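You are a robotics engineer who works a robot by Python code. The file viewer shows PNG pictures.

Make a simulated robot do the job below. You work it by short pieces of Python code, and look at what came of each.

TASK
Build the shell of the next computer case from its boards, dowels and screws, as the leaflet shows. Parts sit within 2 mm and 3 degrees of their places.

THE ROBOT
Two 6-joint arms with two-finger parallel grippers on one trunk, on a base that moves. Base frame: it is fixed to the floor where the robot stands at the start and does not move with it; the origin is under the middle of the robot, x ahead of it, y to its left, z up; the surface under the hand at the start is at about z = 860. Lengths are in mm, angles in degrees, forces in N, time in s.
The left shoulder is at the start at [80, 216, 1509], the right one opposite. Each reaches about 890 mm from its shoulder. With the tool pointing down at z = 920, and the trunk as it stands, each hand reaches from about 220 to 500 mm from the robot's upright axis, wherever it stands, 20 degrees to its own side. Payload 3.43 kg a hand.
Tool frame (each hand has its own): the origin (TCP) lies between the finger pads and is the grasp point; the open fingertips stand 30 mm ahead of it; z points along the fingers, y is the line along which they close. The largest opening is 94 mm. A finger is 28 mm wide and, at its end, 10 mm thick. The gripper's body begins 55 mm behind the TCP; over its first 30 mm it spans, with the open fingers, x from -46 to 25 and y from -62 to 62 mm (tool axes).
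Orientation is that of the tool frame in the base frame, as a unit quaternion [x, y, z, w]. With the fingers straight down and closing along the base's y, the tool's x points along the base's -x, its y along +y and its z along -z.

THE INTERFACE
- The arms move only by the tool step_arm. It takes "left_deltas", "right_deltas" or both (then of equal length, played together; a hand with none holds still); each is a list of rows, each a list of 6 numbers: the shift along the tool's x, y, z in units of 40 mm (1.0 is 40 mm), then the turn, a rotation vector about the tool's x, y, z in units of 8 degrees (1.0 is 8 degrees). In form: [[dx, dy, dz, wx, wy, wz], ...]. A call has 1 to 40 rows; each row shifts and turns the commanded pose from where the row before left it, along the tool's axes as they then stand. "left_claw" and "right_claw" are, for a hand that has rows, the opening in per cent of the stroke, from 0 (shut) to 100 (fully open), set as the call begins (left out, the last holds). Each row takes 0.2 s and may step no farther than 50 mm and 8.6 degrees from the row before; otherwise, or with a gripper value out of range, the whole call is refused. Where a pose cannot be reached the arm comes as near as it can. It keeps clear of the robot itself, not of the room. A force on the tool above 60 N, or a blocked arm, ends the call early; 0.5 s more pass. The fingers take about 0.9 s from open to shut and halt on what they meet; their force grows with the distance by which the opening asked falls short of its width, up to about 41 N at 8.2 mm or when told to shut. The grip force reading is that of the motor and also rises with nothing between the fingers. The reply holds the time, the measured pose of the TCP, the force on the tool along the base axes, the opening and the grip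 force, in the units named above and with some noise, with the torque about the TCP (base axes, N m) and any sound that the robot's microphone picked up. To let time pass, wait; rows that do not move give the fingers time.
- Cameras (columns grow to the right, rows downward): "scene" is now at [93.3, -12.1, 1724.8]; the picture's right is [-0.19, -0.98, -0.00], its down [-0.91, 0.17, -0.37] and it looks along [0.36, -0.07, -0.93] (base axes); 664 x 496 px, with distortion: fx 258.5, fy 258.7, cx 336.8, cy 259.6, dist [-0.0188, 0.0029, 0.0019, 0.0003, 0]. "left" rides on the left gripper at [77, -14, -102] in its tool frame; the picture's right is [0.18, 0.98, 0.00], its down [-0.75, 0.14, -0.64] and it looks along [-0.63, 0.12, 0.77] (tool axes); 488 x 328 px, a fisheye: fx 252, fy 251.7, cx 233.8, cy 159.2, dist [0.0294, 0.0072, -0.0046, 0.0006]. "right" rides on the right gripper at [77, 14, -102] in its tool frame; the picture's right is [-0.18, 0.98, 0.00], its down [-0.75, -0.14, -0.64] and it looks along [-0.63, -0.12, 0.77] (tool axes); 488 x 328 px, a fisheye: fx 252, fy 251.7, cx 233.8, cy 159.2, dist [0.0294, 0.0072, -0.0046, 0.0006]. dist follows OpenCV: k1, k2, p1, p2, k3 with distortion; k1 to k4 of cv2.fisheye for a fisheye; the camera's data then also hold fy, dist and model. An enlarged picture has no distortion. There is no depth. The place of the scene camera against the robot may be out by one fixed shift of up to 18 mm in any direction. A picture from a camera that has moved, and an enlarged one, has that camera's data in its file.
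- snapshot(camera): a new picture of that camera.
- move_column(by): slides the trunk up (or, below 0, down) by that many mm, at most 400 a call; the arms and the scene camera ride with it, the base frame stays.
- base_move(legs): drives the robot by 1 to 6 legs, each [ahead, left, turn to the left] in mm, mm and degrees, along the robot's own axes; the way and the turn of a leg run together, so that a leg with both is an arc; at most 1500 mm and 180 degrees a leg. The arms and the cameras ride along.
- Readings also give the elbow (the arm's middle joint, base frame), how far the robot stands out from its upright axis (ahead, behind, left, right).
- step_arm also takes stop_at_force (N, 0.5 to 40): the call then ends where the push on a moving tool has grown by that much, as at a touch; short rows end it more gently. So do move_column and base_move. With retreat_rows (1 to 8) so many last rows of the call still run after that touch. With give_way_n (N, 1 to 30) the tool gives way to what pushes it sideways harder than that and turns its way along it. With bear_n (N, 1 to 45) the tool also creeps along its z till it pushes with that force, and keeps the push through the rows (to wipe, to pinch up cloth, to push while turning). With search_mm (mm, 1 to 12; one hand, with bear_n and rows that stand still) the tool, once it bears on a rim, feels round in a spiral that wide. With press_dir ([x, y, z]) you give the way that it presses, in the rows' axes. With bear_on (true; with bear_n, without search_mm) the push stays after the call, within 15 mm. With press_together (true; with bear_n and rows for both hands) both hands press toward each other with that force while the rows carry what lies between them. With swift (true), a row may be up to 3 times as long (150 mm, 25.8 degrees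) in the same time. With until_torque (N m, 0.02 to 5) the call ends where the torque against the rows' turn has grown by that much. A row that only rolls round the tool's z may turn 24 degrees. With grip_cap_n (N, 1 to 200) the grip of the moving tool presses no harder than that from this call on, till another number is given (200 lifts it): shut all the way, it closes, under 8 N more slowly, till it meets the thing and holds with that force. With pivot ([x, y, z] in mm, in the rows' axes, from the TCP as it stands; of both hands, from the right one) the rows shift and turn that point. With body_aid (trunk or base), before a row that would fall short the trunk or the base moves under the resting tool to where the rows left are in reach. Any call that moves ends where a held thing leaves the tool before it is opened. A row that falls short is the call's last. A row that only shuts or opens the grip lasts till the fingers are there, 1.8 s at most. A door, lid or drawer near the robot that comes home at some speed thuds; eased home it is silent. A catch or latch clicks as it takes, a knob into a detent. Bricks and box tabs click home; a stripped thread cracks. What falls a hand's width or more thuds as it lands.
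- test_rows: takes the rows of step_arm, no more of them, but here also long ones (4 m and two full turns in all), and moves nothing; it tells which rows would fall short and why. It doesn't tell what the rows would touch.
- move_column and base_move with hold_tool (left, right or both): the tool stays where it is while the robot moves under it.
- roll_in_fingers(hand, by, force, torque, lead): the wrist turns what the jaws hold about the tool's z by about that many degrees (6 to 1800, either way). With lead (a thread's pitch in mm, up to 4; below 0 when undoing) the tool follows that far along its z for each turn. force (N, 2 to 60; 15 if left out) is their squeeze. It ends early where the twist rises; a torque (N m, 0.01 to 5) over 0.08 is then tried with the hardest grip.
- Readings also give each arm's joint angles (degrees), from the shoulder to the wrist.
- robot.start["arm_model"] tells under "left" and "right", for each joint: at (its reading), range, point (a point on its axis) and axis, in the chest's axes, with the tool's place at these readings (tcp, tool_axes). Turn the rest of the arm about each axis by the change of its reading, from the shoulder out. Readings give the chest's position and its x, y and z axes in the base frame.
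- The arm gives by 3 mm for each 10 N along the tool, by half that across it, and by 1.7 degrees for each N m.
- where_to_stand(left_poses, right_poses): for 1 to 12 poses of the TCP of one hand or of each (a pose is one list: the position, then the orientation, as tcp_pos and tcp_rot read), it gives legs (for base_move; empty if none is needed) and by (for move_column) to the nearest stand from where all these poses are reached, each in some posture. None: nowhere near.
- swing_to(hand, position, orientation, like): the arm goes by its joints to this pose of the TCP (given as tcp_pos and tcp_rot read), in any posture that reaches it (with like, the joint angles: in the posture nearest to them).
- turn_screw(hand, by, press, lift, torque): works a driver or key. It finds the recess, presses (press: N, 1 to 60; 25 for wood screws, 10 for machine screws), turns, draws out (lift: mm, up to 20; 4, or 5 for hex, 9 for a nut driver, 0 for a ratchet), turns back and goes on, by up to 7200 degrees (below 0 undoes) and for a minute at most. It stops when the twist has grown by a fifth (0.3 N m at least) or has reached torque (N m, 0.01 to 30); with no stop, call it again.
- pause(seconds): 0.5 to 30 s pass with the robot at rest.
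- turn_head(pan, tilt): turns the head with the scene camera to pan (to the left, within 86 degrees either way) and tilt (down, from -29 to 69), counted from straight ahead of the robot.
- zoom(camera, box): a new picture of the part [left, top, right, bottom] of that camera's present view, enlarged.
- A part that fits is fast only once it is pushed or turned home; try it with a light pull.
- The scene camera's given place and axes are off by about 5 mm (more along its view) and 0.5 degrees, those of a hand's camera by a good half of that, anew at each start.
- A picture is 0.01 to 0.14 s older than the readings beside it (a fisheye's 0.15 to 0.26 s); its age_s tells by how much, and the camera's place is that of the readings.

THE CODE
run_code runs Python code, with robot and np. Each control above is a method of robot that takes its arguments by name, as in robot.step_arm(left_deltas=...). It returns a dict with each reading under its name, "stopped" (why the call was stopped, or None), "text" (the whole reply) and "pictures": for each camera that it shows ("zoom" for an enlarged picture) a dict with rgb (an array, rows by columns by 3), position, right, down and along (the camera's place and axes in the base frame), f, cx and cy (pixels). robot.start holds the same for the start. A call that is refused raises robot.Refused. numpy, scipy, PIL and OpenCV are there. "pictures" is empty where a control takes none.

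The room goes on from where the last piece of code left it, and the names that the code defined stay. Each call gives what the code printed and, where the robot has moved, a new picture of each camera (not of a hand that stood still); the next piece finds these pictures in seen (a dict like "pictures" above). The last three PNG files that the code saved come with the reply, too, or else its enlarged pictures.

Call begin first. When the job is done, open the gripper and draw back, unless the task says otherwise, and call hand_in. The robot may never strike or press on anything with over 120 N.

Request:
begin()

```text
The code runs in /workdir/runs/start0.
t: 0.0
left_tcp_pos: [522.7, -93.9, 1119.8]
left_tcp_rot: [0.0, 1.0, 0.0, -0.001]
left_wrist_force: [-0.6, 0.0, 0.6]
left_wrist_torque: [0.0, 0.0, 0.01]
left_width: 93.9
left_grasp_force: 0.1
left_joint angles: [-34.9, 34.4, 0.0, 79.5, 0.0, -113.9, 34.9]
left_elbow: [275.3, 80.0, 1230.8]
right_tcp_pos: [366.2, -518.8, 998.4]
right_tcp_rot: [-0.001, 1.0, 0.0, 0.0]
right_wrist_force: [-0.5, 0.0, -0.2]
right_wrist_torque: [0.02, 0.01, -0.01]
right_width: 93.8
right_grasp_force: 0.1
right_joint angles: [46.5, 10.1, 0.0, 94.9, 0.0, -105.0, -46.5]
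right_elbow: [148.9, -288.2, 1158.1]
trunk travel left (down, up): [-840.0, 0.0]
robot x, y, heading: [-0.9, -1.4, -0.4]
stands out: [577.0, 332.0, 313.0, 580.0]
chest position: [-0.3, 0.7, 1509.0]
chest axes: [[1.0, 0.0, -0.0002], [0.0, 1.0, 0.0001], [0.0002, -0.0001, 1.0]]
head pan, tilt: [-10.7, 68.6]
at 0 s; pictures: scene, right, left
```

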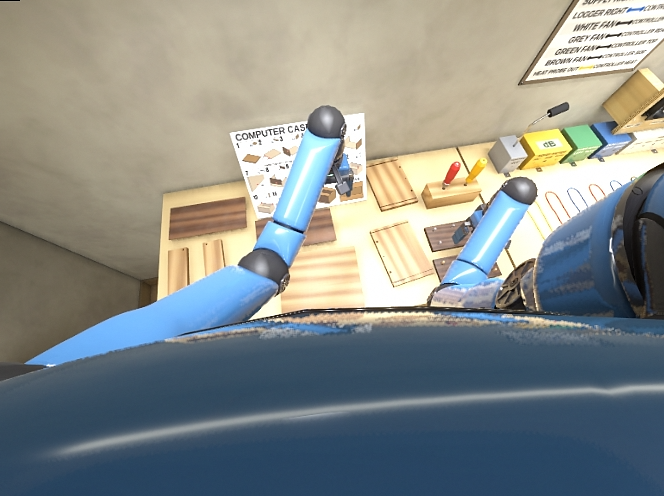

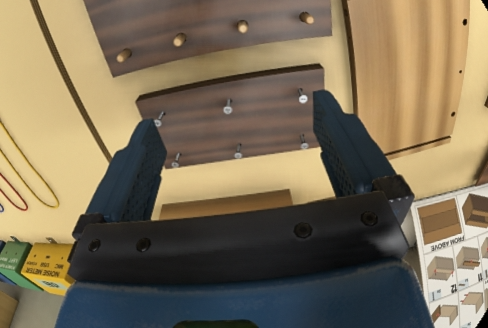

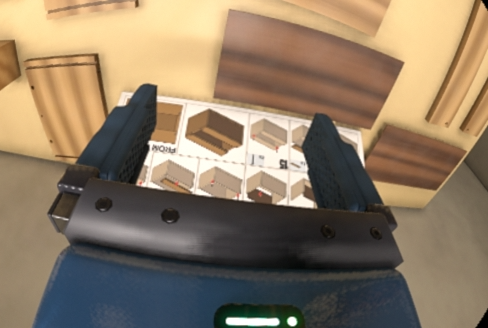

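```python
import json
print({k:(v if k!='pictures' else list(v.keys())) for k,v in robot.start.items() if k not in ('text',)})
for k,p in robot.start['pictures'].items():
    print(k,{a:b for a,b in p.items() if a!='rgb'})
r=robot.zoom(camera='scene',box=[220,100,390,230])
r=robot.zoom(camera='scene',box=[350,130,530,320])
r=robot.zoom(camera='scene',box=[150,180,370,330])
```

```text
{'stopped': None, 't': 0.0, 'left_tcp_pos': [522.7, -93.9, 1119.8], 'left_tcp_rot': [0.0, 1.0, 0.0, -0.001], 'left_wrist_force': [-0.6, 0.0, 0.6], 'left_wrist_torque': [0.0, 0.0, 0.01], 'left_width': 93.9, 'left_grasp_force': 0.1, 'left_joint angles': [-34.9, 34.4, 0.0, 79.5, 0.0, -113.9, 34.9], 'left_elbow': [275.3, 80.0, 1230.8], 'right_tcp_pos': [366.2, -518.8, 998.4], 'right_tcp_rot': [-0.001, 1.0, 0.0, 0.0], 'right_wrist_force': [-0.5, 0.0, -0.2], 'right_wrist_torque': [0.02, 0.01, -0.01], 'right_width': 93.8, 'right_grasp_force': 0.1, 'right_joint angles': [46.5, 10.1, 0.0, 94.9, 0.0, -105.0, -46.5], 'right_elbow': [148.9, -288.2, 1158.1], 'trunk travel left (down, up)': [-840.0, 0.0], 'robot x, y, heading': [-0.9, -1.4, -0.4], 'stands out': [577.0, 332.0, 313.0, 580.0], 'chest position': [-0.3, 0.7, 1509.0], 'chest axes': [[1.0, 0.0, -0.0002], [0.0, 1.0, 0.0001], [0.0002, -0.0001, 1.0]], 'head pan, tilt': [-10.7, 68.6], 'pictures': ['scene', 'right', 'left'], 'arm_model': {'left': {'at': [-34.9, 34.38, 0.0, 79.53, 0.0, -113.92, 34.91], 'range': [[-107.0, 107.0], [-66.0, 124.0], [0.0, 0.0], [2.0, 147.0], [-164.0, 164.0], [-115.0, 115.0], [-172.0, 172.0]], 'point': [[79.7, 215.8, 102.1], [79.7, 215.8, 0.2], [130.0, 180.7, -89.5], [272.6, 81.2, -278.0], [361.1, 19.5, -270.6], [523.0, -93.5, -183.0], [523.0, -93.5, -253.0]], 'axis': [[-0.0002, 0.0001, 1.0], [-0.5722, -0.8201, 0.0], [0.0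, 0.0, 0.0], [-0.5722, -0.8201, 0.0], [-0.7496, 0.523, -0.4056], [-0.5722, -0.8201, -0.0001], [-0.0002, 0.0001, 1.0]], 'slides': [False, False, False, False, False, False, False], 'tcp': [523.0, -93.5, -388.0], 'tool_axes': [[-1.0, 0.0, -0.0002], [0.0, 1.0, -0.0001], [0.0002, -0.0001, -1.0]]}, 'right': {'at': [46.47, 10.11, 0.0, 94.94, 0.0, -105.04, -46.46], 'range': [[-107.0, 107.0], [-66.0, 124.0], [0.0, 0.0], [2.0, 147.0], [-164.0, 164.0], [-115.0, 115.0], [-172.0, 172.0]], 'point': [[79.7, -215.4, 102.1], [79.7, -215.4, 0.3], [92.8, -229.3, -106.8], [148.7, -288.0, -350.0], [222.9, -366.1, -359.4], [366.5, -517.3, -303.3], [366.5, -517.3, -373.3]], 'axis': [[0.0002, -0.0001, -1.0], [-0.725, -0.6888, -0.0001], [0.0, 0.0, 0.0], [-0.725, -0.6888, -0.0001], [0.6651, -0.7001, 0.2598], [-0.725, -0.6888, 0.0], [0.0002, -0.0002, -1.0]], 'slides': [False, False, False, False, False, False, False], 'tcp': [366.5, -517.3, -508.3], 'tool_axes': [[-1.0, 0.0001, -0.0002], [0.0001, 1.0, -0.0002], [0.0002, -0.0002, -1.0]]}}}
scene {'position': array([  93.3,  -12.1, 1724.8]), 'right': array([-1.865e-01, -9.825e-01, -1.000e-04]), 'down': array([-0.9146,  0.1736, -0.3652]), 'along': array([ 0.3588, -0.068 , -0.9309]), 'f': 258.5, 'cx': 336.8, 'cy': 259.6, 'fy': 258.7, 'dist': array([-0.0188,  0.0029,  0.0019,  0.0003,  0.    ]), 'model': 'radial', 'age_s': 0.026}
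right {'position': array([ 290.2, -502.3, 1101.9]), 'right': array([1.840e-01, 9.829e-01, 4.000e-04]), 'down': array([ 0.754 , -0.1414,  0.6415]), 'along': array([ 0.6306, -0.1177, -0.7672]), 'f': 252.0, 'cx': 233.8, 'cy': 159.2, 'fy': 251.7, 'dist': array([ 0.0294,  0.0072, -0.0046,  0.0006]), 'model': 'fisheye', 'age_s': 0.215}
left {'position': array([ 447.4, -109.3, 1222.8]), 'right': array([-0.1842,  0.9829, -0.    ]), 'down': array([0.7539, 0.1413, 0.6416]), 'along': array([ 0.6307,  0.1181, -0.767 ]), 'f': 252.0, 'cx': 233.8, 'cy': 159.2, 'fy': 251.7, 'dist': array([ 0.0294,  0.0072, -0.0046,  0.0006]), 'model': 'fisheye', 'age_s': 0.205}
at 0 s; pictures: 002_zoom.png, 003_zoom.png, 004_zoom.png
```

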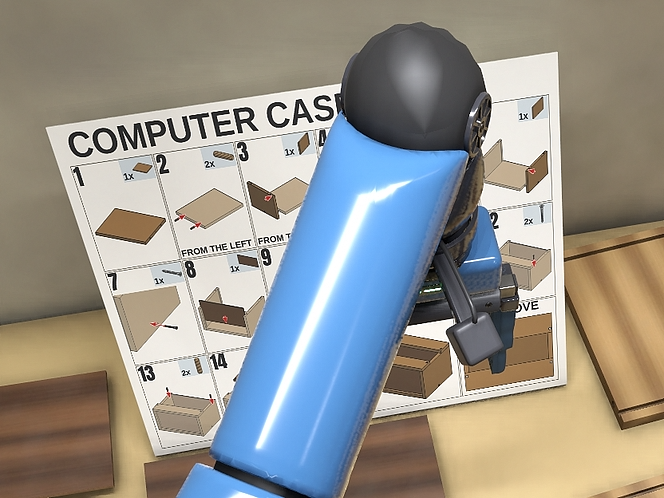

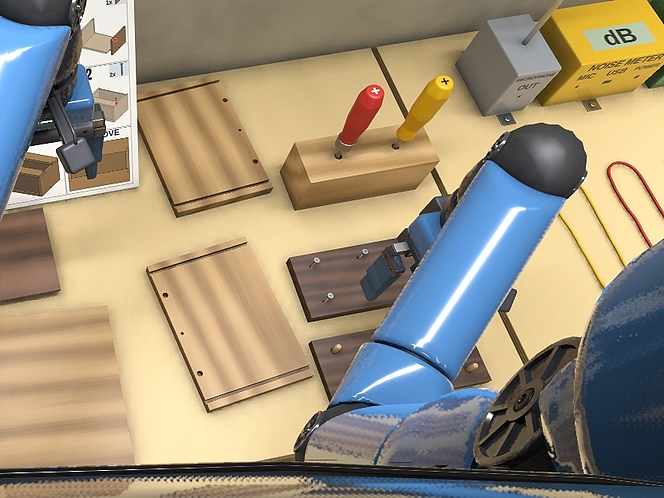

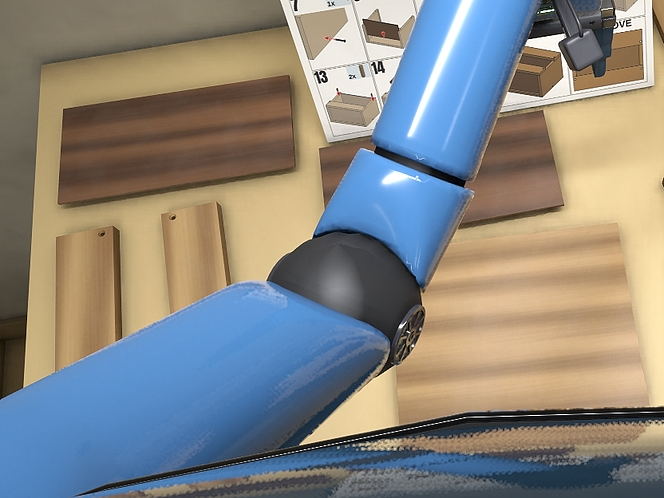

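```python
import numpy as np, cv2, time
from scipy.spatial.transform import Rotation as Rot
from PIL import Image
np.set_printoptions(precision=2,suppress=True,linewidth=160)
S={'last':robot.start}
def upd(r):
    if r is not None and 'left_tcp_pos' in r: S['last']=r
    return r
def pose(h):
    r=S['last']; return np.array(r[h+'_tcp_pos'],float), Rot.from_quat(r[h+'_tcp_rot'])
def show(r=None,hands=('left','right')):
    r=r or S['last']
    print('t',r.get('t'),'stopped:',r.get('stopped'))
    for h in hands:
        R=Rot.from_quat(r[h+'_tcp_rot']).as_matrix()
        print(' ',h,r[h+'_tcp_pos'],'x',R[:,0].round(3).tolist(),'z',R[:,2].round(3).tolist(),'F',r[h+'_wrist_force'],'T',r[h+'_wrist_torque'],'w',r[h+'_width'],'g',r[h+'_grasp_force'])
def rows_between(p0,R0,p1,R1,step=40,astep=7.5,n=None):
    d=np.linalg.norm(p1-p0); rv=(R0.inv()*R1).as_rotvec(); a=np.degrees(np.linalg.norm(rv))
    if n is None: n=max(1,int(np.ceil(max(d/step,a/astep))))
    rows=[];Rc=R0
    for i in range(n):
        dp=Rc.inv().apply((p1-p0)/n)
        rows.append(list(dp/40)+list(np.degrees(rv)/n/8))
        Rc=Rc*Rot.from_rotvec(rv/n)
    return [[float(x) for x in r] for r in rows]
def Rdown(yaw=0):
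    # fingers down; yaw about base z from the standard (closing along base y)
    return Rot.from_euler('z',yaw,degrees=True)*Rot.from_quat([0,1,0,0])
def mv(h,p=None,R=None,claw=None,step=40,astep=7.5,n=None,extra=0,**kw):
    p0,R0=pose(h)
    p=p0 if p is None else np.array(p,float); R=R0 if R is None else R
    rows=rows_between(p0,R0,p,R,step,astep,n)+[[0]*6]*extra
    r=None
    while rows:
        a={h+'_deltas':rows[:40]}; rows=rows[40:]
        if claw is not None: a[h+'_claw']=claw
        r=upd(robot.step_arm(**a,**kw))
        if r['stopped']: print('STOPPED',r['stopped']); break
    return r
def test(h,p,R):
    p0,R0=pose(h)
    rows=rows_between(p0,R0,np.array(p,float),R,45,8)
    return robot.test_rows(**{h+'_deltas':rows})['text']
print(test('left',[400,330,1150],Rdown(0)))
r=mv('left',[450,100,1150]); r=mv('left',[330,420,1150]); show()
print(r['text'])
```

```text
left hand would fall short: row 1, 2, 3, 4, 5, 6, 7, 8, 9, 10 (row 1: joint 5 at its end (1 is at the shoulder); short by 30.0 mm and 0.0 degrees; no clear posture reaches the last pose from here; it does with the tool turned by [21.0, -21.0, 0.0] degrees about the base axes; with body_aid the robot looks for a place from which the rows are in reach)
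t 1.7 stopped: None
  left [519.5, -78.4, 1118.5] x [-1.0, 0.0, 0.002] z [-0.002, 0.0, -1.0] F [-1.3, 0.1, -0.2] T [0.01, -0.01, 0.02] w 93.9 g 0.1
  right [366.4, -519.0, 998.0] x [-1.0, -0.002, -0.0] z [0.0, 0.0, -1.0] F [-0.1, 0.0, 0.1] T [-0.01, -0.02, 0.01] w 93.8 g 0.1
t: 1.7
left_tcp_pos: [519.5, -78.4, 1118.5]
left_tcp_rot: [0.0, 1.0, 0.0, -0.001]
left_wrist_force: [-1.3, 0.1, -0.2]
left_wrist_torque: [0.01, -0.01, 0.02]
left_width: 93.9
left_grasp_force: 0.1
left_joint angles: [-33.8, 32.4, 0.0, 82.9, 0.0, -115.3, 33.8]
left_elbow: [266.1, 90.7, 1221.2]
left hand out of reach, approached as far as the arm can: row 1 (row 1: joint 5 at its end (1 is at the shoulder); short by 35.0 mm and 0.0 degrees)
right_tcp_pos: [366.4, -519.0, 998.0]
right_tcp_rot: [-0.001, 1.0, 0.0, 0.0]
right_wrist_force: [-0.1, 0.0, 0.1]
right_wrist_torque: [-0.01, -0.02, 0.01]
right_width: 93.8
right_grasp_force: 0.1
right_joint angles: [46.5, 10.1, 0.0, 94.8, 0.0, -105.0, -46.5]
right_elbow: [148.9, -288.2, 1158.1]
left joints allow a turn about the tool's z of: [200.0, -130.0]
trunk travel left (down, up): [-840.0, 0.0]
robot x, y, heading: [-0.9, -1.4, -0.4]
stands out: [573.0, 332.0, 312.0, 580.0]
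chest position: [-0.2, 0.6, 1509.0]
chest axes: [[1.0, 0.0, -0.0003], [0.0, 1.0, 0.0002], [0.0003, -0.0002, 1.0]]
head pan, tilt: [-10.7, 68.6]
at 2 s; pictures: scene, left
```

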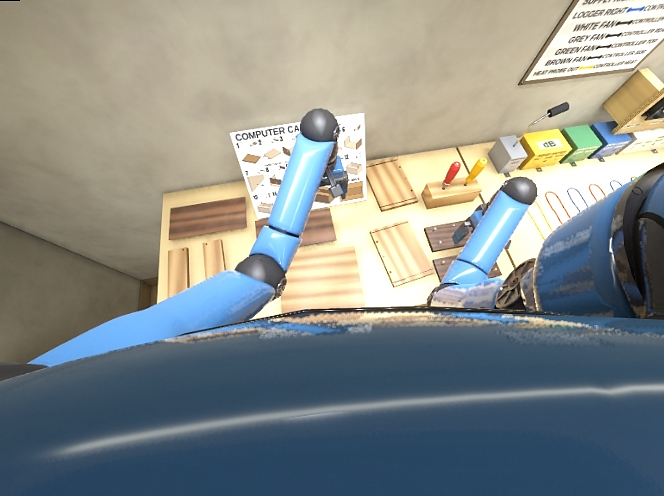

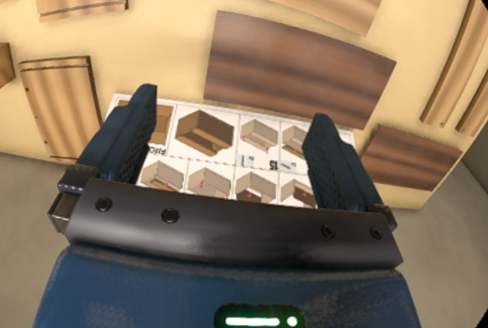

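```python
from scipy.optimize import least_squares
AM=robot.start['arm_model']
def fk(h,q,pts=False):
    m=AM[h]; T=np.eye(4); P=[]
    for i in range(7):
        ax=np.array(m['axis'][i]); pt=np.array(m['point'][i])
        P.append(T[:3,:3]@pt+T[:3,3])
        if i==2: continue
        Rm=Rot.from_rotvec(ax/np.linalg.norm(ax)*np.radians(q[i]-m['at'][i])).as_matrix()
        Ti=np.eye(4);Ti[:3,:3]=Rm;Ti[:3,3]=pt-Rm@pt; T=T@Ti
    p=T[:3,:3]@np.array(m['tcp'])+T[:3,3]; Rm=T[:3,:3]@np.array(m['tool_axes']).T
    return (p,Rm,P) if pts else (p,Rm)
def chest():
    r=S['last']; return np.array(r['chest position']),np.array(r['chest axes']).T
def ik(h,p,R,q0=None,ch=None):
    c,C=ch or chest()
    pl=C.T@(np.array(p,float)-c); Rl=C.T@R.as_matrix()
    q0=np.array(q0 if q0 is not None else S['last'][h+'_joint angles'],float)
    idx=[0,1,3,4,5,6]
    def f(x):
        q=np.zeros(7);q[idx]=x; pp,RR=fk(h,q)
        return np.r_[pp-pl,300*Rot.from_matrix(Rl.T@RR).as_rotvec()]
    s=least_squares(f,q0[idx],max_nfev=60)
    q=np.zeros(7);q[idx]=s.x
    rg=np.array(AM[h]['range']); marg=np.minimum(q-rg[:,0],rg[:,1]-q)[idx].min()
    return q,np.linalg.norm(s.fun),marg
for p in ([520,100,1100],[480,300,1080],[400,480,1060],[350,520,1050]):
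    print(p,ik('left',p,Rdown(0)))
```

```text
[520, 100, 1100] (array([ -14.8 ,   20.32,    0.  ,   98.93,    0.  , -119.24,   14.81]), np.float64(1.2557838653451052e-13), np.float64(-4.244309963018637))
[480, 300, 1080] (array([  11.79,   12.35,    0.  ,  106.71,    0.01, -119.07,  -11.78]), np.float64(2.6511104722610187e-12), np.float64(-4.065513606166633))
[400, 480, 1060] (array([  39.44,   12.1 ,    0.  ,  103.22,    0.01, -115.33,  -39.42]), np.float64(2.9146187790913426e-13), np.float64(-0.3296432802145972))
[350, 520, 1050] (array([  48.3 ,   10.36,    0.  ,  103.68,    0.01, -114.06,  -48.29]), np.float64(2.553329792526159e-13), np.float64(0.9447014227403088))
at 2 s; pictures: none, as the robot has not moved
```

```python
def path_ok(h,wps,verbose=True):
    p0,R0=pose(h); q=None; worst=1e9
    for p1,R1 in wps:
        p1=np.array(p1,float); rv=(R0.inv()*R1).as_rotvec()
        n=max(2,int(max(np.linalg.norm(p1-p0)/30,np.degrees(np.linalg.norm(rv))/8)))
        for i in range(1,n+1):
            q,e,m=ik(h,p0+(p1-p0)*i/n,R0*Rot.from_rotvec(rv*i/n),q)
            if e>1: m=-e
            worst=min(worst,m)
        if verbose: print('  wp',p1,'q',q,'worst',round(worst,1))
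        p0,R0=p1,R1
    return worst
w=path_ok('left',[([490,-70,1040],Rdown(0)),([450,200,1010],Rdown(0)),([380,520,1040],Rdown(0))])
if w>-0.5:
    mv('left',[490,-70,1040],Rdown(0));mv('left',[450,200,1010],Rdown(0));mv('left',[380,520,1040],Rdown(0));show()
```

```text
wp [ 490.  -70. 1040.] q [ -34.9    24.65    0.     80.95    0.   -105.61   34.91] worst 4.5
  wp [ 450.  200. 1010.] q [  -2.53    3.33    0.    105.13    0.01 -108.46    2.54] worst 4.5
  wp [ 380.  520. 1040.] q [  45.29   13.04    0.     98.19    0.01 -111.24  -45.28] worst 3.2
t 7.1 stopped: None
  left [380.0, 521.6, 1043.2] x [-1.0, 0.002, 0.002] z [-0.002, -0.004, -1.0] F [-0.2, -0.4, 1.5] T [0.0, 0.03, 0.0] w 93.9 g 0.0
  right [366.3, -519.0, 998.1] x [-1.0, -0.002, -0.0] z [0.0, 0.0, -1.0] F [0.1, 0.0, -0.3] T [0.0, -0.01, -0.01] w 93.8 g 0.1
at 7 s; pictures: scene, left
```

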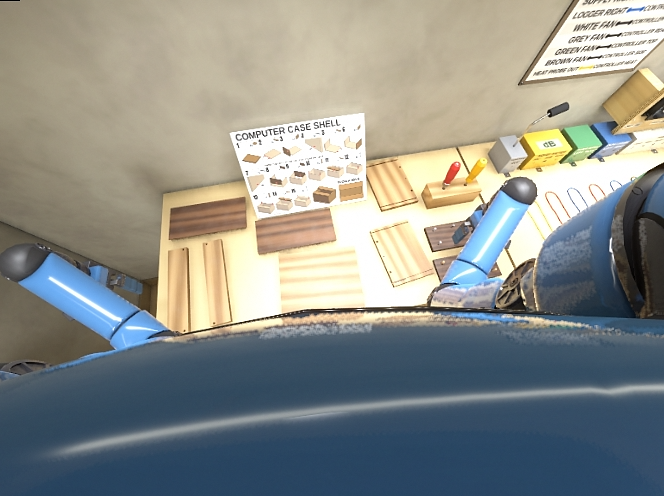

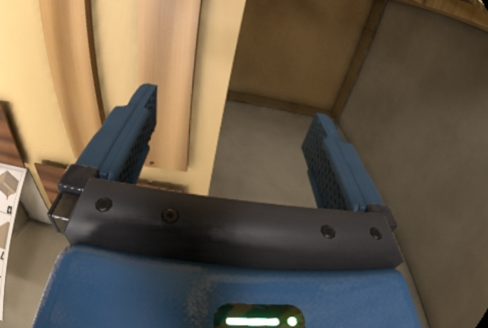

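```python
r=robot.zoom(camera='scene',box=[225,108,375,222])
r=robot.zoom(camera='scene',box=[228,125,308,185])
r=robot.zoom(camera='scene',box=[292,115,372,175])
```

```text
at 7 s; pictures: 013_zoom.png, 014_zoom.png, 015_zoom.png
```

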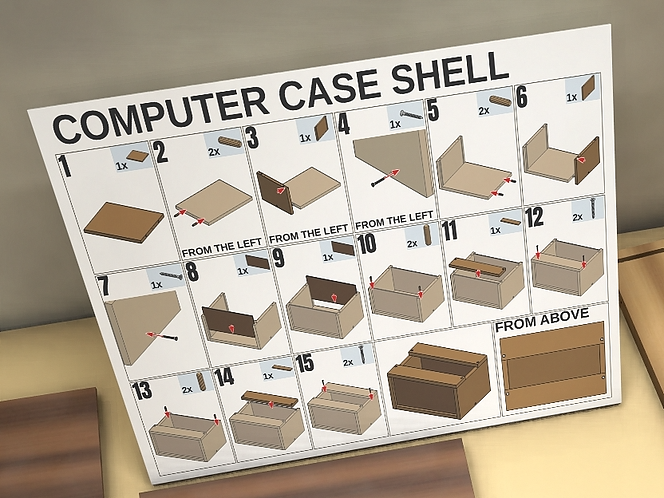

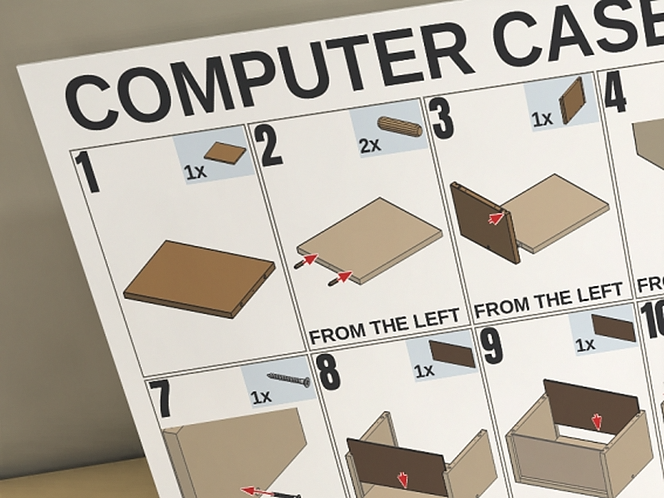

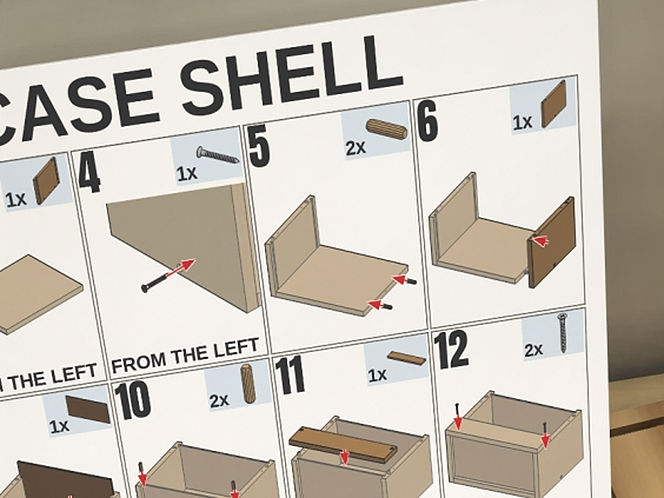

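```python
r=robot.zoom(camera='scene',box=[243,162,323,222])
r=robot.zoom(camera='scene',box=[296,150,376,210])
r=robot.zoom(camera='scene',box=[155,190,285,340])
```

```text
at 7 s; pictures: 016_zoom.png, 017_zoom.png, 018_zoom.png
```

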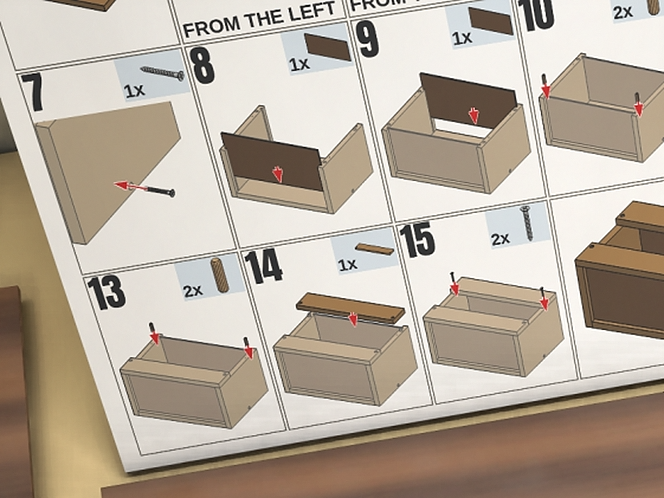

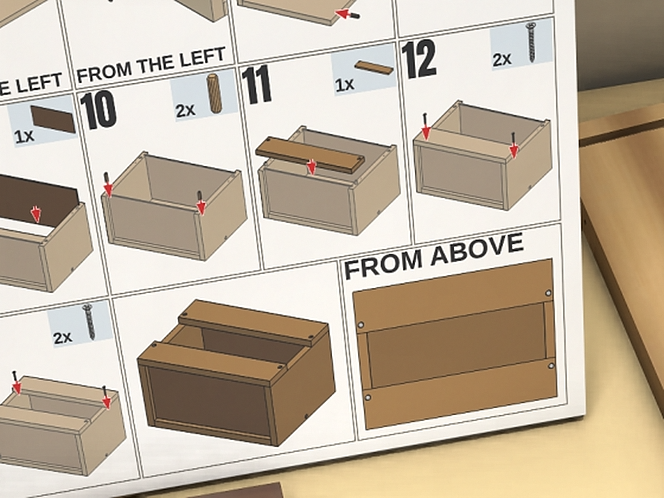

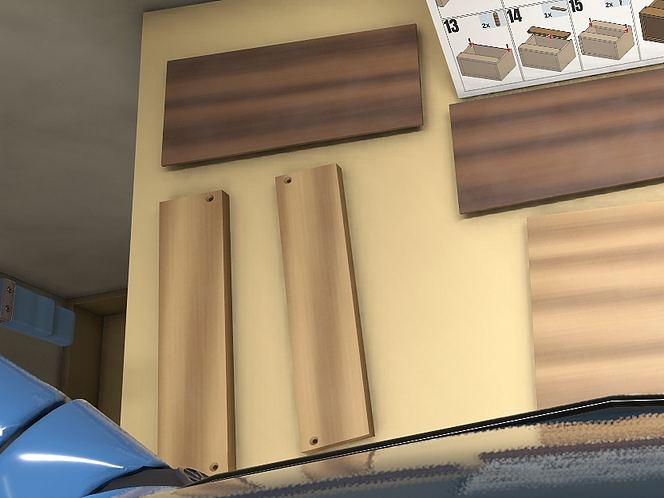

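```python
def cam_ax(c): return np.array([c['right'],c['down'],c['along']],float)
def proj(c,P):
    P=np.atleast_2d(np.array(P,float)); X=(P-np.array(c['position']))@cam_ax(c).T
    f=c['f'];fy=c.get('fy',f);d=c.get('dist');m=c.get('model')
    if m=='fisheye':
        r=np.hypot(X[:,0],X[:,1]); th=np.arctan2(r,X[:,2]); t2=th*th
        thd=th*(1+d[0]*t2+d[1]*t2**2+d[2]*t2**3+d[3]*t2**4); s=thd/np.maximum(r,1e-9)
        x=X[:,0]*s;y=X[:,1]*s
    else:
        z=np.maximum(X[:,2],1e-6); x=X[:,0]/z;y=X[:,1]/z
        if d is not None and m=='radial':
            r2=x*x+y*y; k=1+d[0]*r2+d[1]*r2**2+d[4]*r2**3
            x,y=x*k+2*d[2]*x*y+d[3]*(r2+2*x*x), y*k+d[2]*(r2+2*y*y)+2*d[3]*x*y
    return np.c_[x*f+c['cx'],y*fy+c['cy']]
def ray(c,uv):
    uv=np.atleast_2d(np.array(uv,float)); f=c['f'];fy=c.get('fy',f);d=c.get('dist');m=c.get('model')
    x=(uv[:,0]-c['cx'])/f;y=(uv[:,1]-c['cy'])/fy
    if m=='fisheye':
        thd=np.hypot(x,y); th=thd.copy()
        for _ in range(20):
            t2=th*th; th=thd/(1+d[0]*t2+d[1]*t2**2+d[2]*t2**3+d[3]*t2**4)
        s=np.sin(th)/np.maximum(thd,1e-9); X=np.c_[x*s,y*s,np.cos(th)]
    else:
        if d is not None and m=='radial':
            x0,y0=x.copy(),y.copy()
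            for _ in range(20):
                r2=x*x+y*y; k=1+d[0]*r2+d[1]*r2**2+d[4]*r2**3
                x,y=(x0-2*d[2]*x*y-d[3]*(r2+2*x*x))/k,(y0-d[2]*(r2+2*y*y)-2*d[3]*x*y)/k
        X=np.c_[x,y,np.ones_like(x)]
    D=X@cam_ax(c); return D/np.linalg.norm(D,axis=1)[:,None]
def onplane(c,uv,p0,n):
    D=ray(c,uv); o=np.array(c['position'],float); n=np.array(n,float)
    t=((np.array(p0,float)-o)@n)/(D@n); return o+D*t[:,None]
def onz(c,uv,z): return onplane(c,uv,[0,0,z],[0,0,1])
def tri(obs):
    A=np.zeros((3,3));b=np.zeros(3)
    for c,uv in obs:
        d=ray(c,uv)[0];M=np.eye(3)-np.outer(d,d);A+=M;b+=M@np.array(c['position'])
    P=np.linalg.solve(A,b)
    return P,[float(np.round(np.linalg.norm(np.cross(P-np.array(c['position']),ray(c,uv)[0])),2)) for c,uv in obs]
def save(img,name): Image.fromarray(np.ascontiguousarray(img).astype(np.uint8)).save(name)
def ortho(c,xr,yr,z,s=1.0,grid=50,name=None):
    # picture up = +x, picture left = +y ; s px per mm
    xs=np.arange(xr[1],xr[0],-1/s); ys=np.arange(yr[1],yr[0],-1/s)
    Y,X=np.meshgrid(ys,xs); uv=proj(c,np.c_[X.ravel(),Y.ravel(),np.full(X.size,z)]).astype(np.float32)
    im=cv2.remap(np.ascontiguousarray(c['rgb']),uv[:,0].reshape(X.shape),uv[:,1].reshape(X.shape),cv2.INTER_CUBIC)
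    if grid:
        ov=im.copy()
        for x in np.arange(np.ceil(xr[0]/grid)*grid,xr[1],grid):
            v=int(round((xr[1]-x)*s)); cv2.line(ov,(0,v),(im.shape[1],v),(0,120,255),1); cv2.putText(im,'%d'%x,(2,v-2),0,0.4,(255,0,0),1);cv2.putText(ov,'%d'%x,(2,v-2),0,0.4,(255,0,0),1)
        for y in np.arange(np.ceil(yr[0]/grid)*grid,yr[1],grid):
            u=int(round((yr[1]-y)*s)); cv2.line(ov,(u,0),(u,im.shape[0]),(0,120,255),1); cv2.putText(im,'%d'%y,(u+2,12),0,0.4,(255,0,0),1);cv2.putText(ov,'%d'%y,(u+2,12),0,0.4,(255,0,0),1)
        im=cv2.addWeighted(im,0.7,ov,0.3,0)
    if name: save(im,name)
    return im
def zoom(cam,box): return robot.zoom(camera=cam,box=[float(b) for b in box])['pictures']['zoom']
def snap(cam): return robot.snapshot(camera=cam)['pictures'][cam]
r=upd(robot.base_move(legs=[[-250,0,0]])); show(); print(r['robot x, y, heading'])
```

```text
t 9.5 stopped: None
  left [126.4, 522.0, 1044.0] x [-1.0, 0.002, -0.0] z [-0.0, -0.002, -1.0] F [0.0, 0.7, -0.8] T [0.0, 0.01, 0.01] w 93.9 g 0.1
  right [113.6, -518.1, 1000.3] x [-1.0, -0.002, -0.002] z [0.002, 0.0, -1.0] F [0.3, 0.1, 0.0] T [0.02, -0.03, 0.01] w 93.8 g 0.0
[-249.1, -0.8, -0.3]
at 9 s; pictures: scene, right, left
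```

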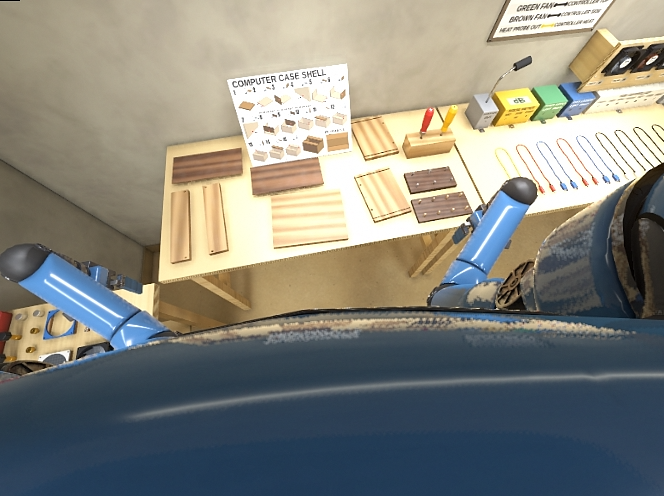

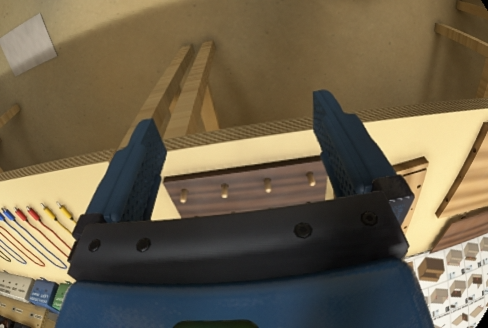

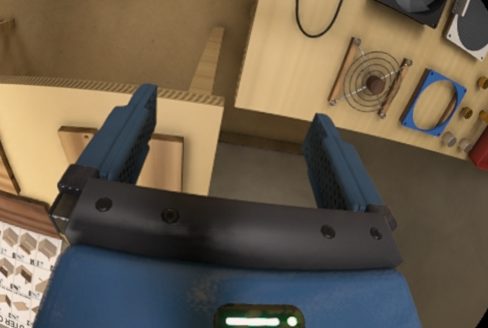

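```python
Z0=[zoom('scene',b) for b in ([150,135,300,290],[240,140,380,260],[340,95,490,235])]
print({a:b for a,b in Z0[0].items() if a!='rgb'})
ortho(Z0[0],(150,750),(50,550),865,1.6,name='o1.png')
ortho(Z0[1],(150,750),(-250,250),865,1.6,name='o2.png')
ortho(Z0[2],(150,750),(-700,-150),865,1.6,name='o3.png');
```

```text
{'position': array([-162. ,  -11.9, 1725.1]), 'right': array([-0.19, -0.98, -0.  ]), 'down': array([-0.91,  0.17, -0.37]), 'along': array([ 0.36, -0.07, -0.93]), 'f': 819.1, 'cx': 690.9, 'cy': 401.7, 'age_s': 0.023}
at 9 s; pictures: o1.png, o2.png, o3.png
```

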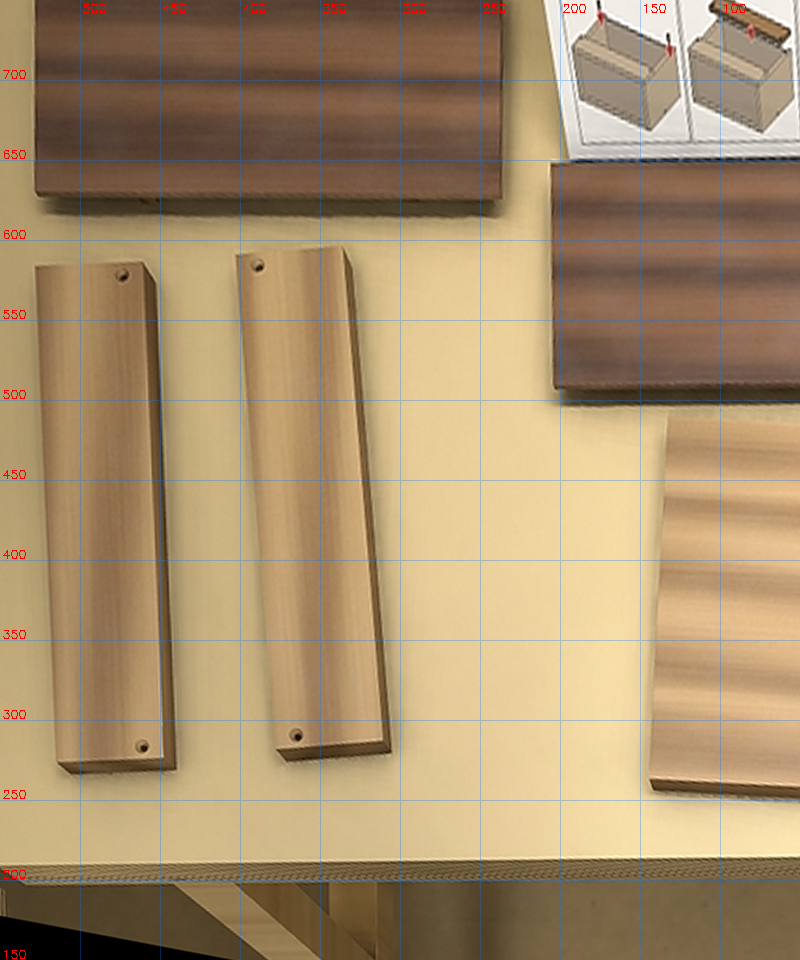

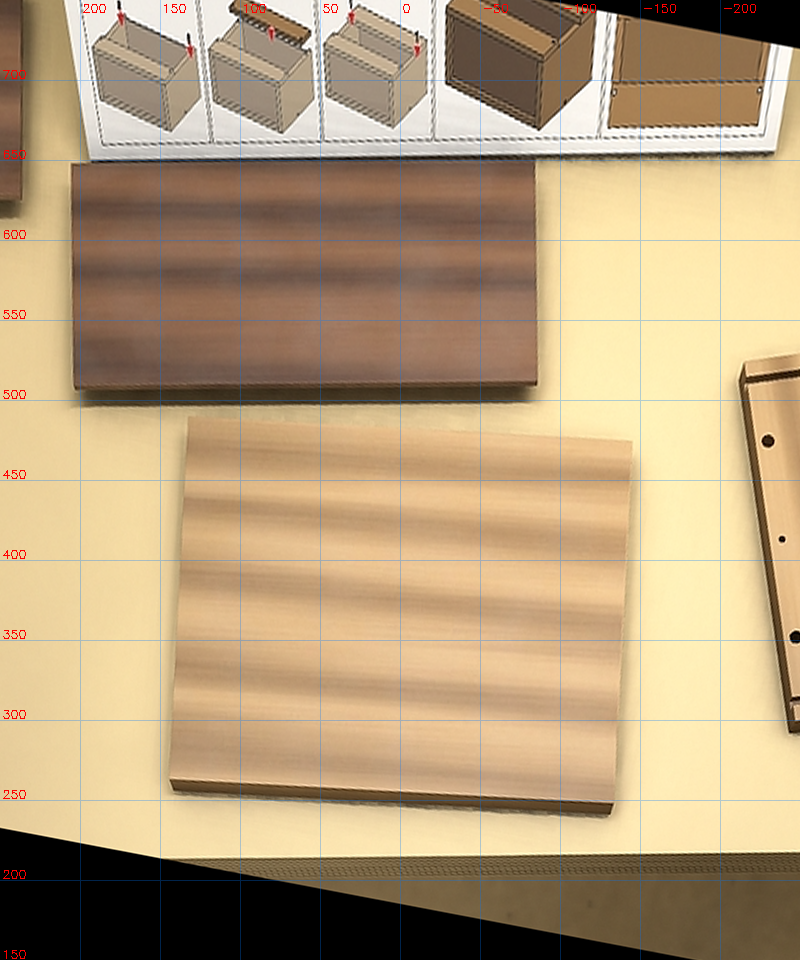

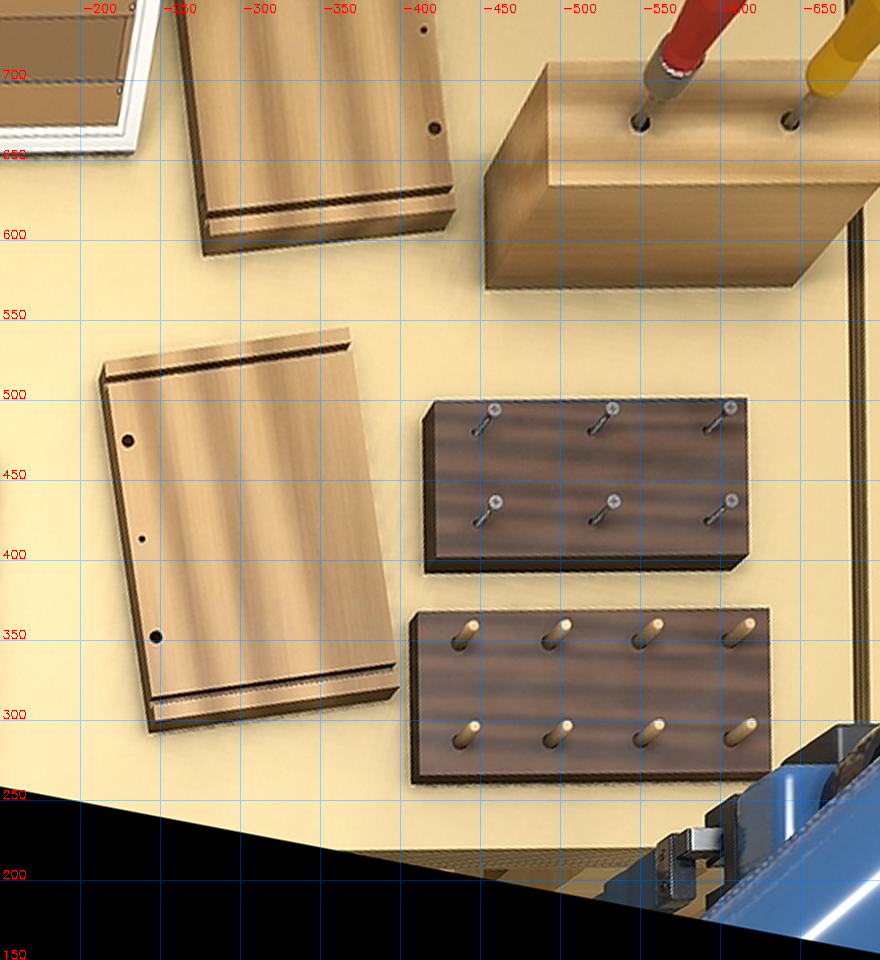

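```python
a=zoom('scene',[395,98,470,162]); b=zoom('scene',[345,108,410,165]); c=zoom('scene',[400,160,480,228])
```

```text
at 9 s; pictures: 024_zoom.png, 025_zoom.png, 026_zoom.png
```

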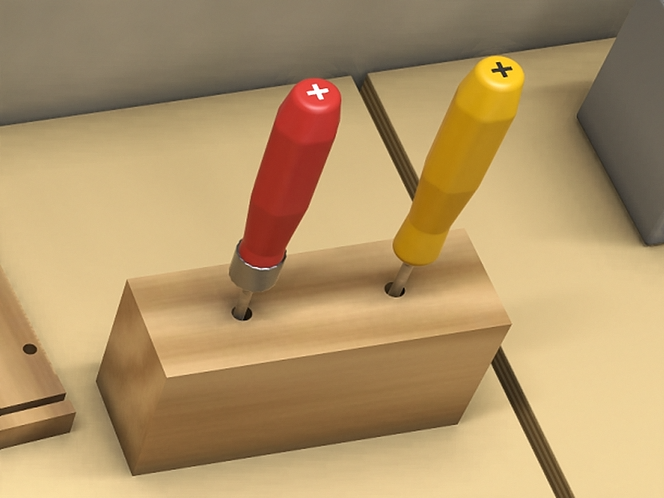

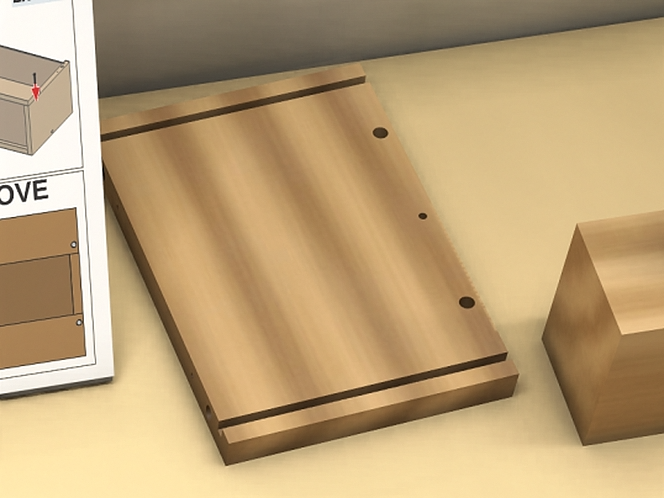

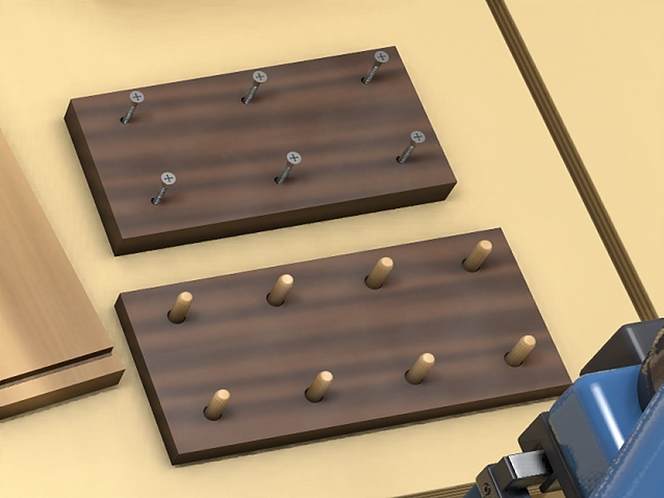

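```python
r=upd(robot.turn_head(pan=70,tilt=50)); p1=snap('scene'); save(p1['rgb'],'h1.png')
r=upd(robot.turn_head(pan=-70,tilt=50)); p2=snap('scene'); save(p2['rgb'],'h2.png')
r=upd(robot.turn_head(pan=0,tilt=50)); 
```

```text
at 16 s; pictures: scene, h1.png, h2.png
```

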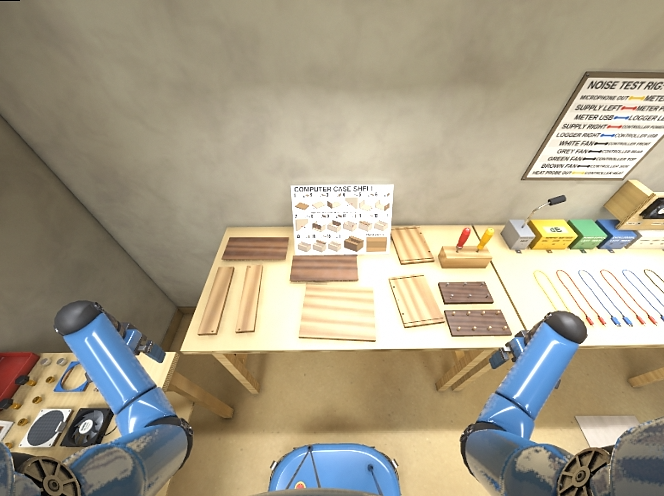

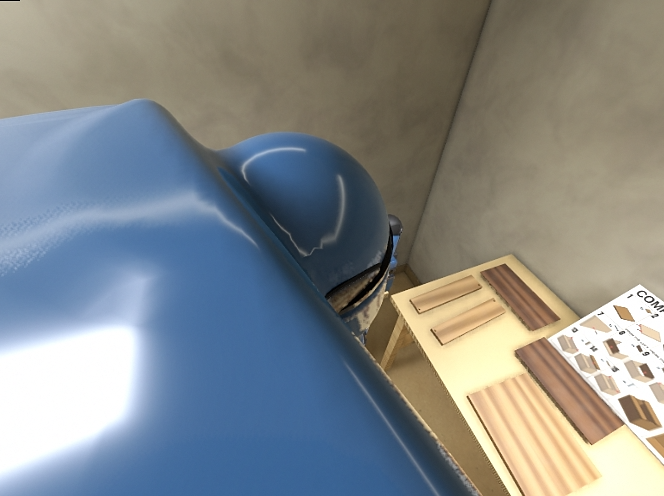

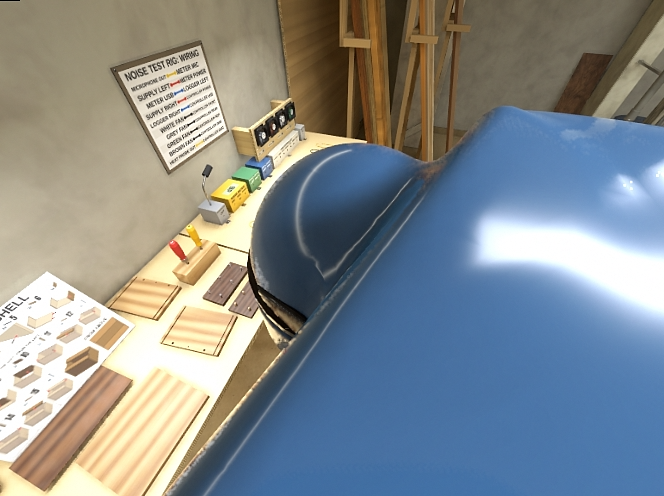

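```python
print({a:b for a,b in seen['scene'].items() if a!='rgb'})
Z1=[zoom('scene',b) for b in ([190,225,310,345],[280,235,400,350],[380,215,520,345])]
r=upd(robot.turn_head(pan=0,tilt=60)); p=snap('scene'); print(p['position']); save(p['rgb'],'h1.png')
r=upd(robot.turn_head(pan=0,tilt=69)); p=snap('scene'); print(p['position']); save(p['rgb'],'h2.png')
r=upd(robot.turn_head(pan=0,tilt=50)); 
```

```text
{'position': array([-129.6,   -0. , 1750.2]), 'right': array([ 0., -1.,  0.]), 'down': array([-0.77,  0.  , -0.64]), 'along': array([ 0.64,  0.  , -0.77]), 'f': 258.5, 'cx': 336.8, 'cy': 259.6, 'fy': 258.7, 'dist': array([-0.02,  0.  ,  0.  ,  0.  ,  0.  ]), 'model': 'radial', 'age_s': 0.041}
[-143.1   -0.  1735.5]
[-156.7   -0.  1724.7]
at 19 s; pictures: scene, h1.png, h2.png
```

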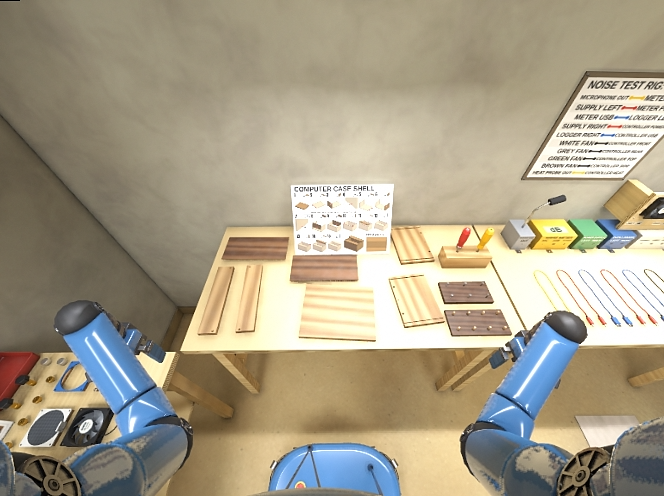

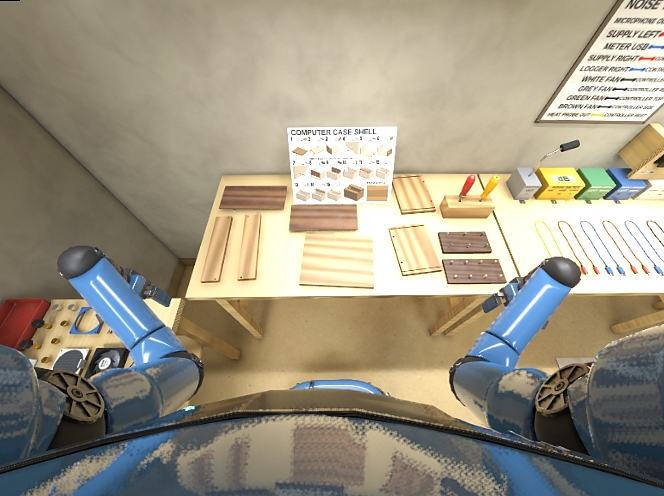

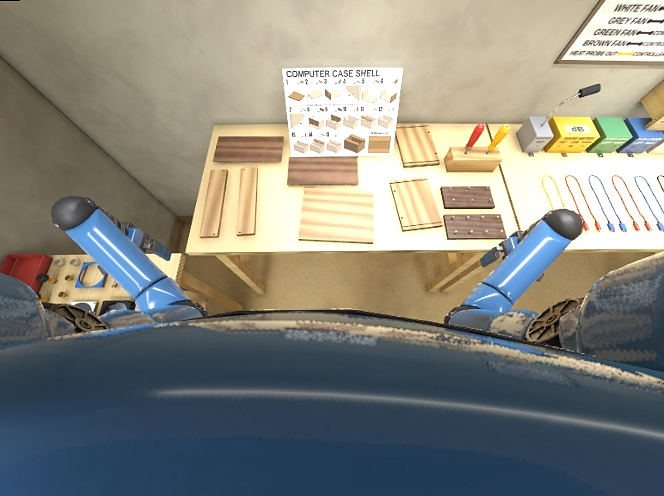

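```python
r=upd(robot.pause(seconds=0.5)); print(r['text'])
a=zoom('scene',[215,228,365,290]); b=zoom('scene',[385,268,450,333]); c=zoom('scene',[385,218,445,272])
```

```text
t: 19.8
left_tcp_pos: [129.1, 521.5, 1042.8]
left_tcp_rot: [0.001, 1.0, -0.001, -0.001]
left_wrist_force: [0.6, -0.7, -0.2]
left_mean force: [0.05, 0.5, -0.22]
left_wrist_torque: [0.0, -0.03, 0.0]
left_width: 93.9
left_grasp_force: 0.0
left_joint angles: [45.6, 13.5, 0.0, 98.3, 0.2, -111.9, -45.7]
left_elbow: [-85.1, 300.4, 1162.7]
right_tcp_pos: [116.8, -517.9, 1000.3]
right_tcp_rot: [-0.001, 1.0, 0.0, 0.0]
right_wrist_force: [-0.6, -0.5, -0.4]
right_mean force: [0.22, 0.92, 0.05]
right_wrist_torque: [0.01, -0.01, 0.0]
right_width: 93.8
right_grasp_force: 0.1
right_joint angles: [46.5, 10.1, 0.0, 94.9, 0.0, -105.0, -46.5]
right_elbow: [-102.8, -285.3, 1157.0]
trunk travel left (down, up): [-840.0, 0.0]
robot x, y, heading: [-248.6, -0.8, -0.3]
stands out: [434.0, 377.0, 584.0, 580.0]
chest position: [-250.5, 0.6, 1508.7]
chest axes: [[1.0, 0.0, -0.0002], [0.0, 1.0, 0.0], [0.0002, 0.0, 1.0]]
head pan, tilt: [0.0, 50.0]
at 20 s; pictures: scene, 043_zoom.png, 044_zoom.png, 045_zoom.png
```

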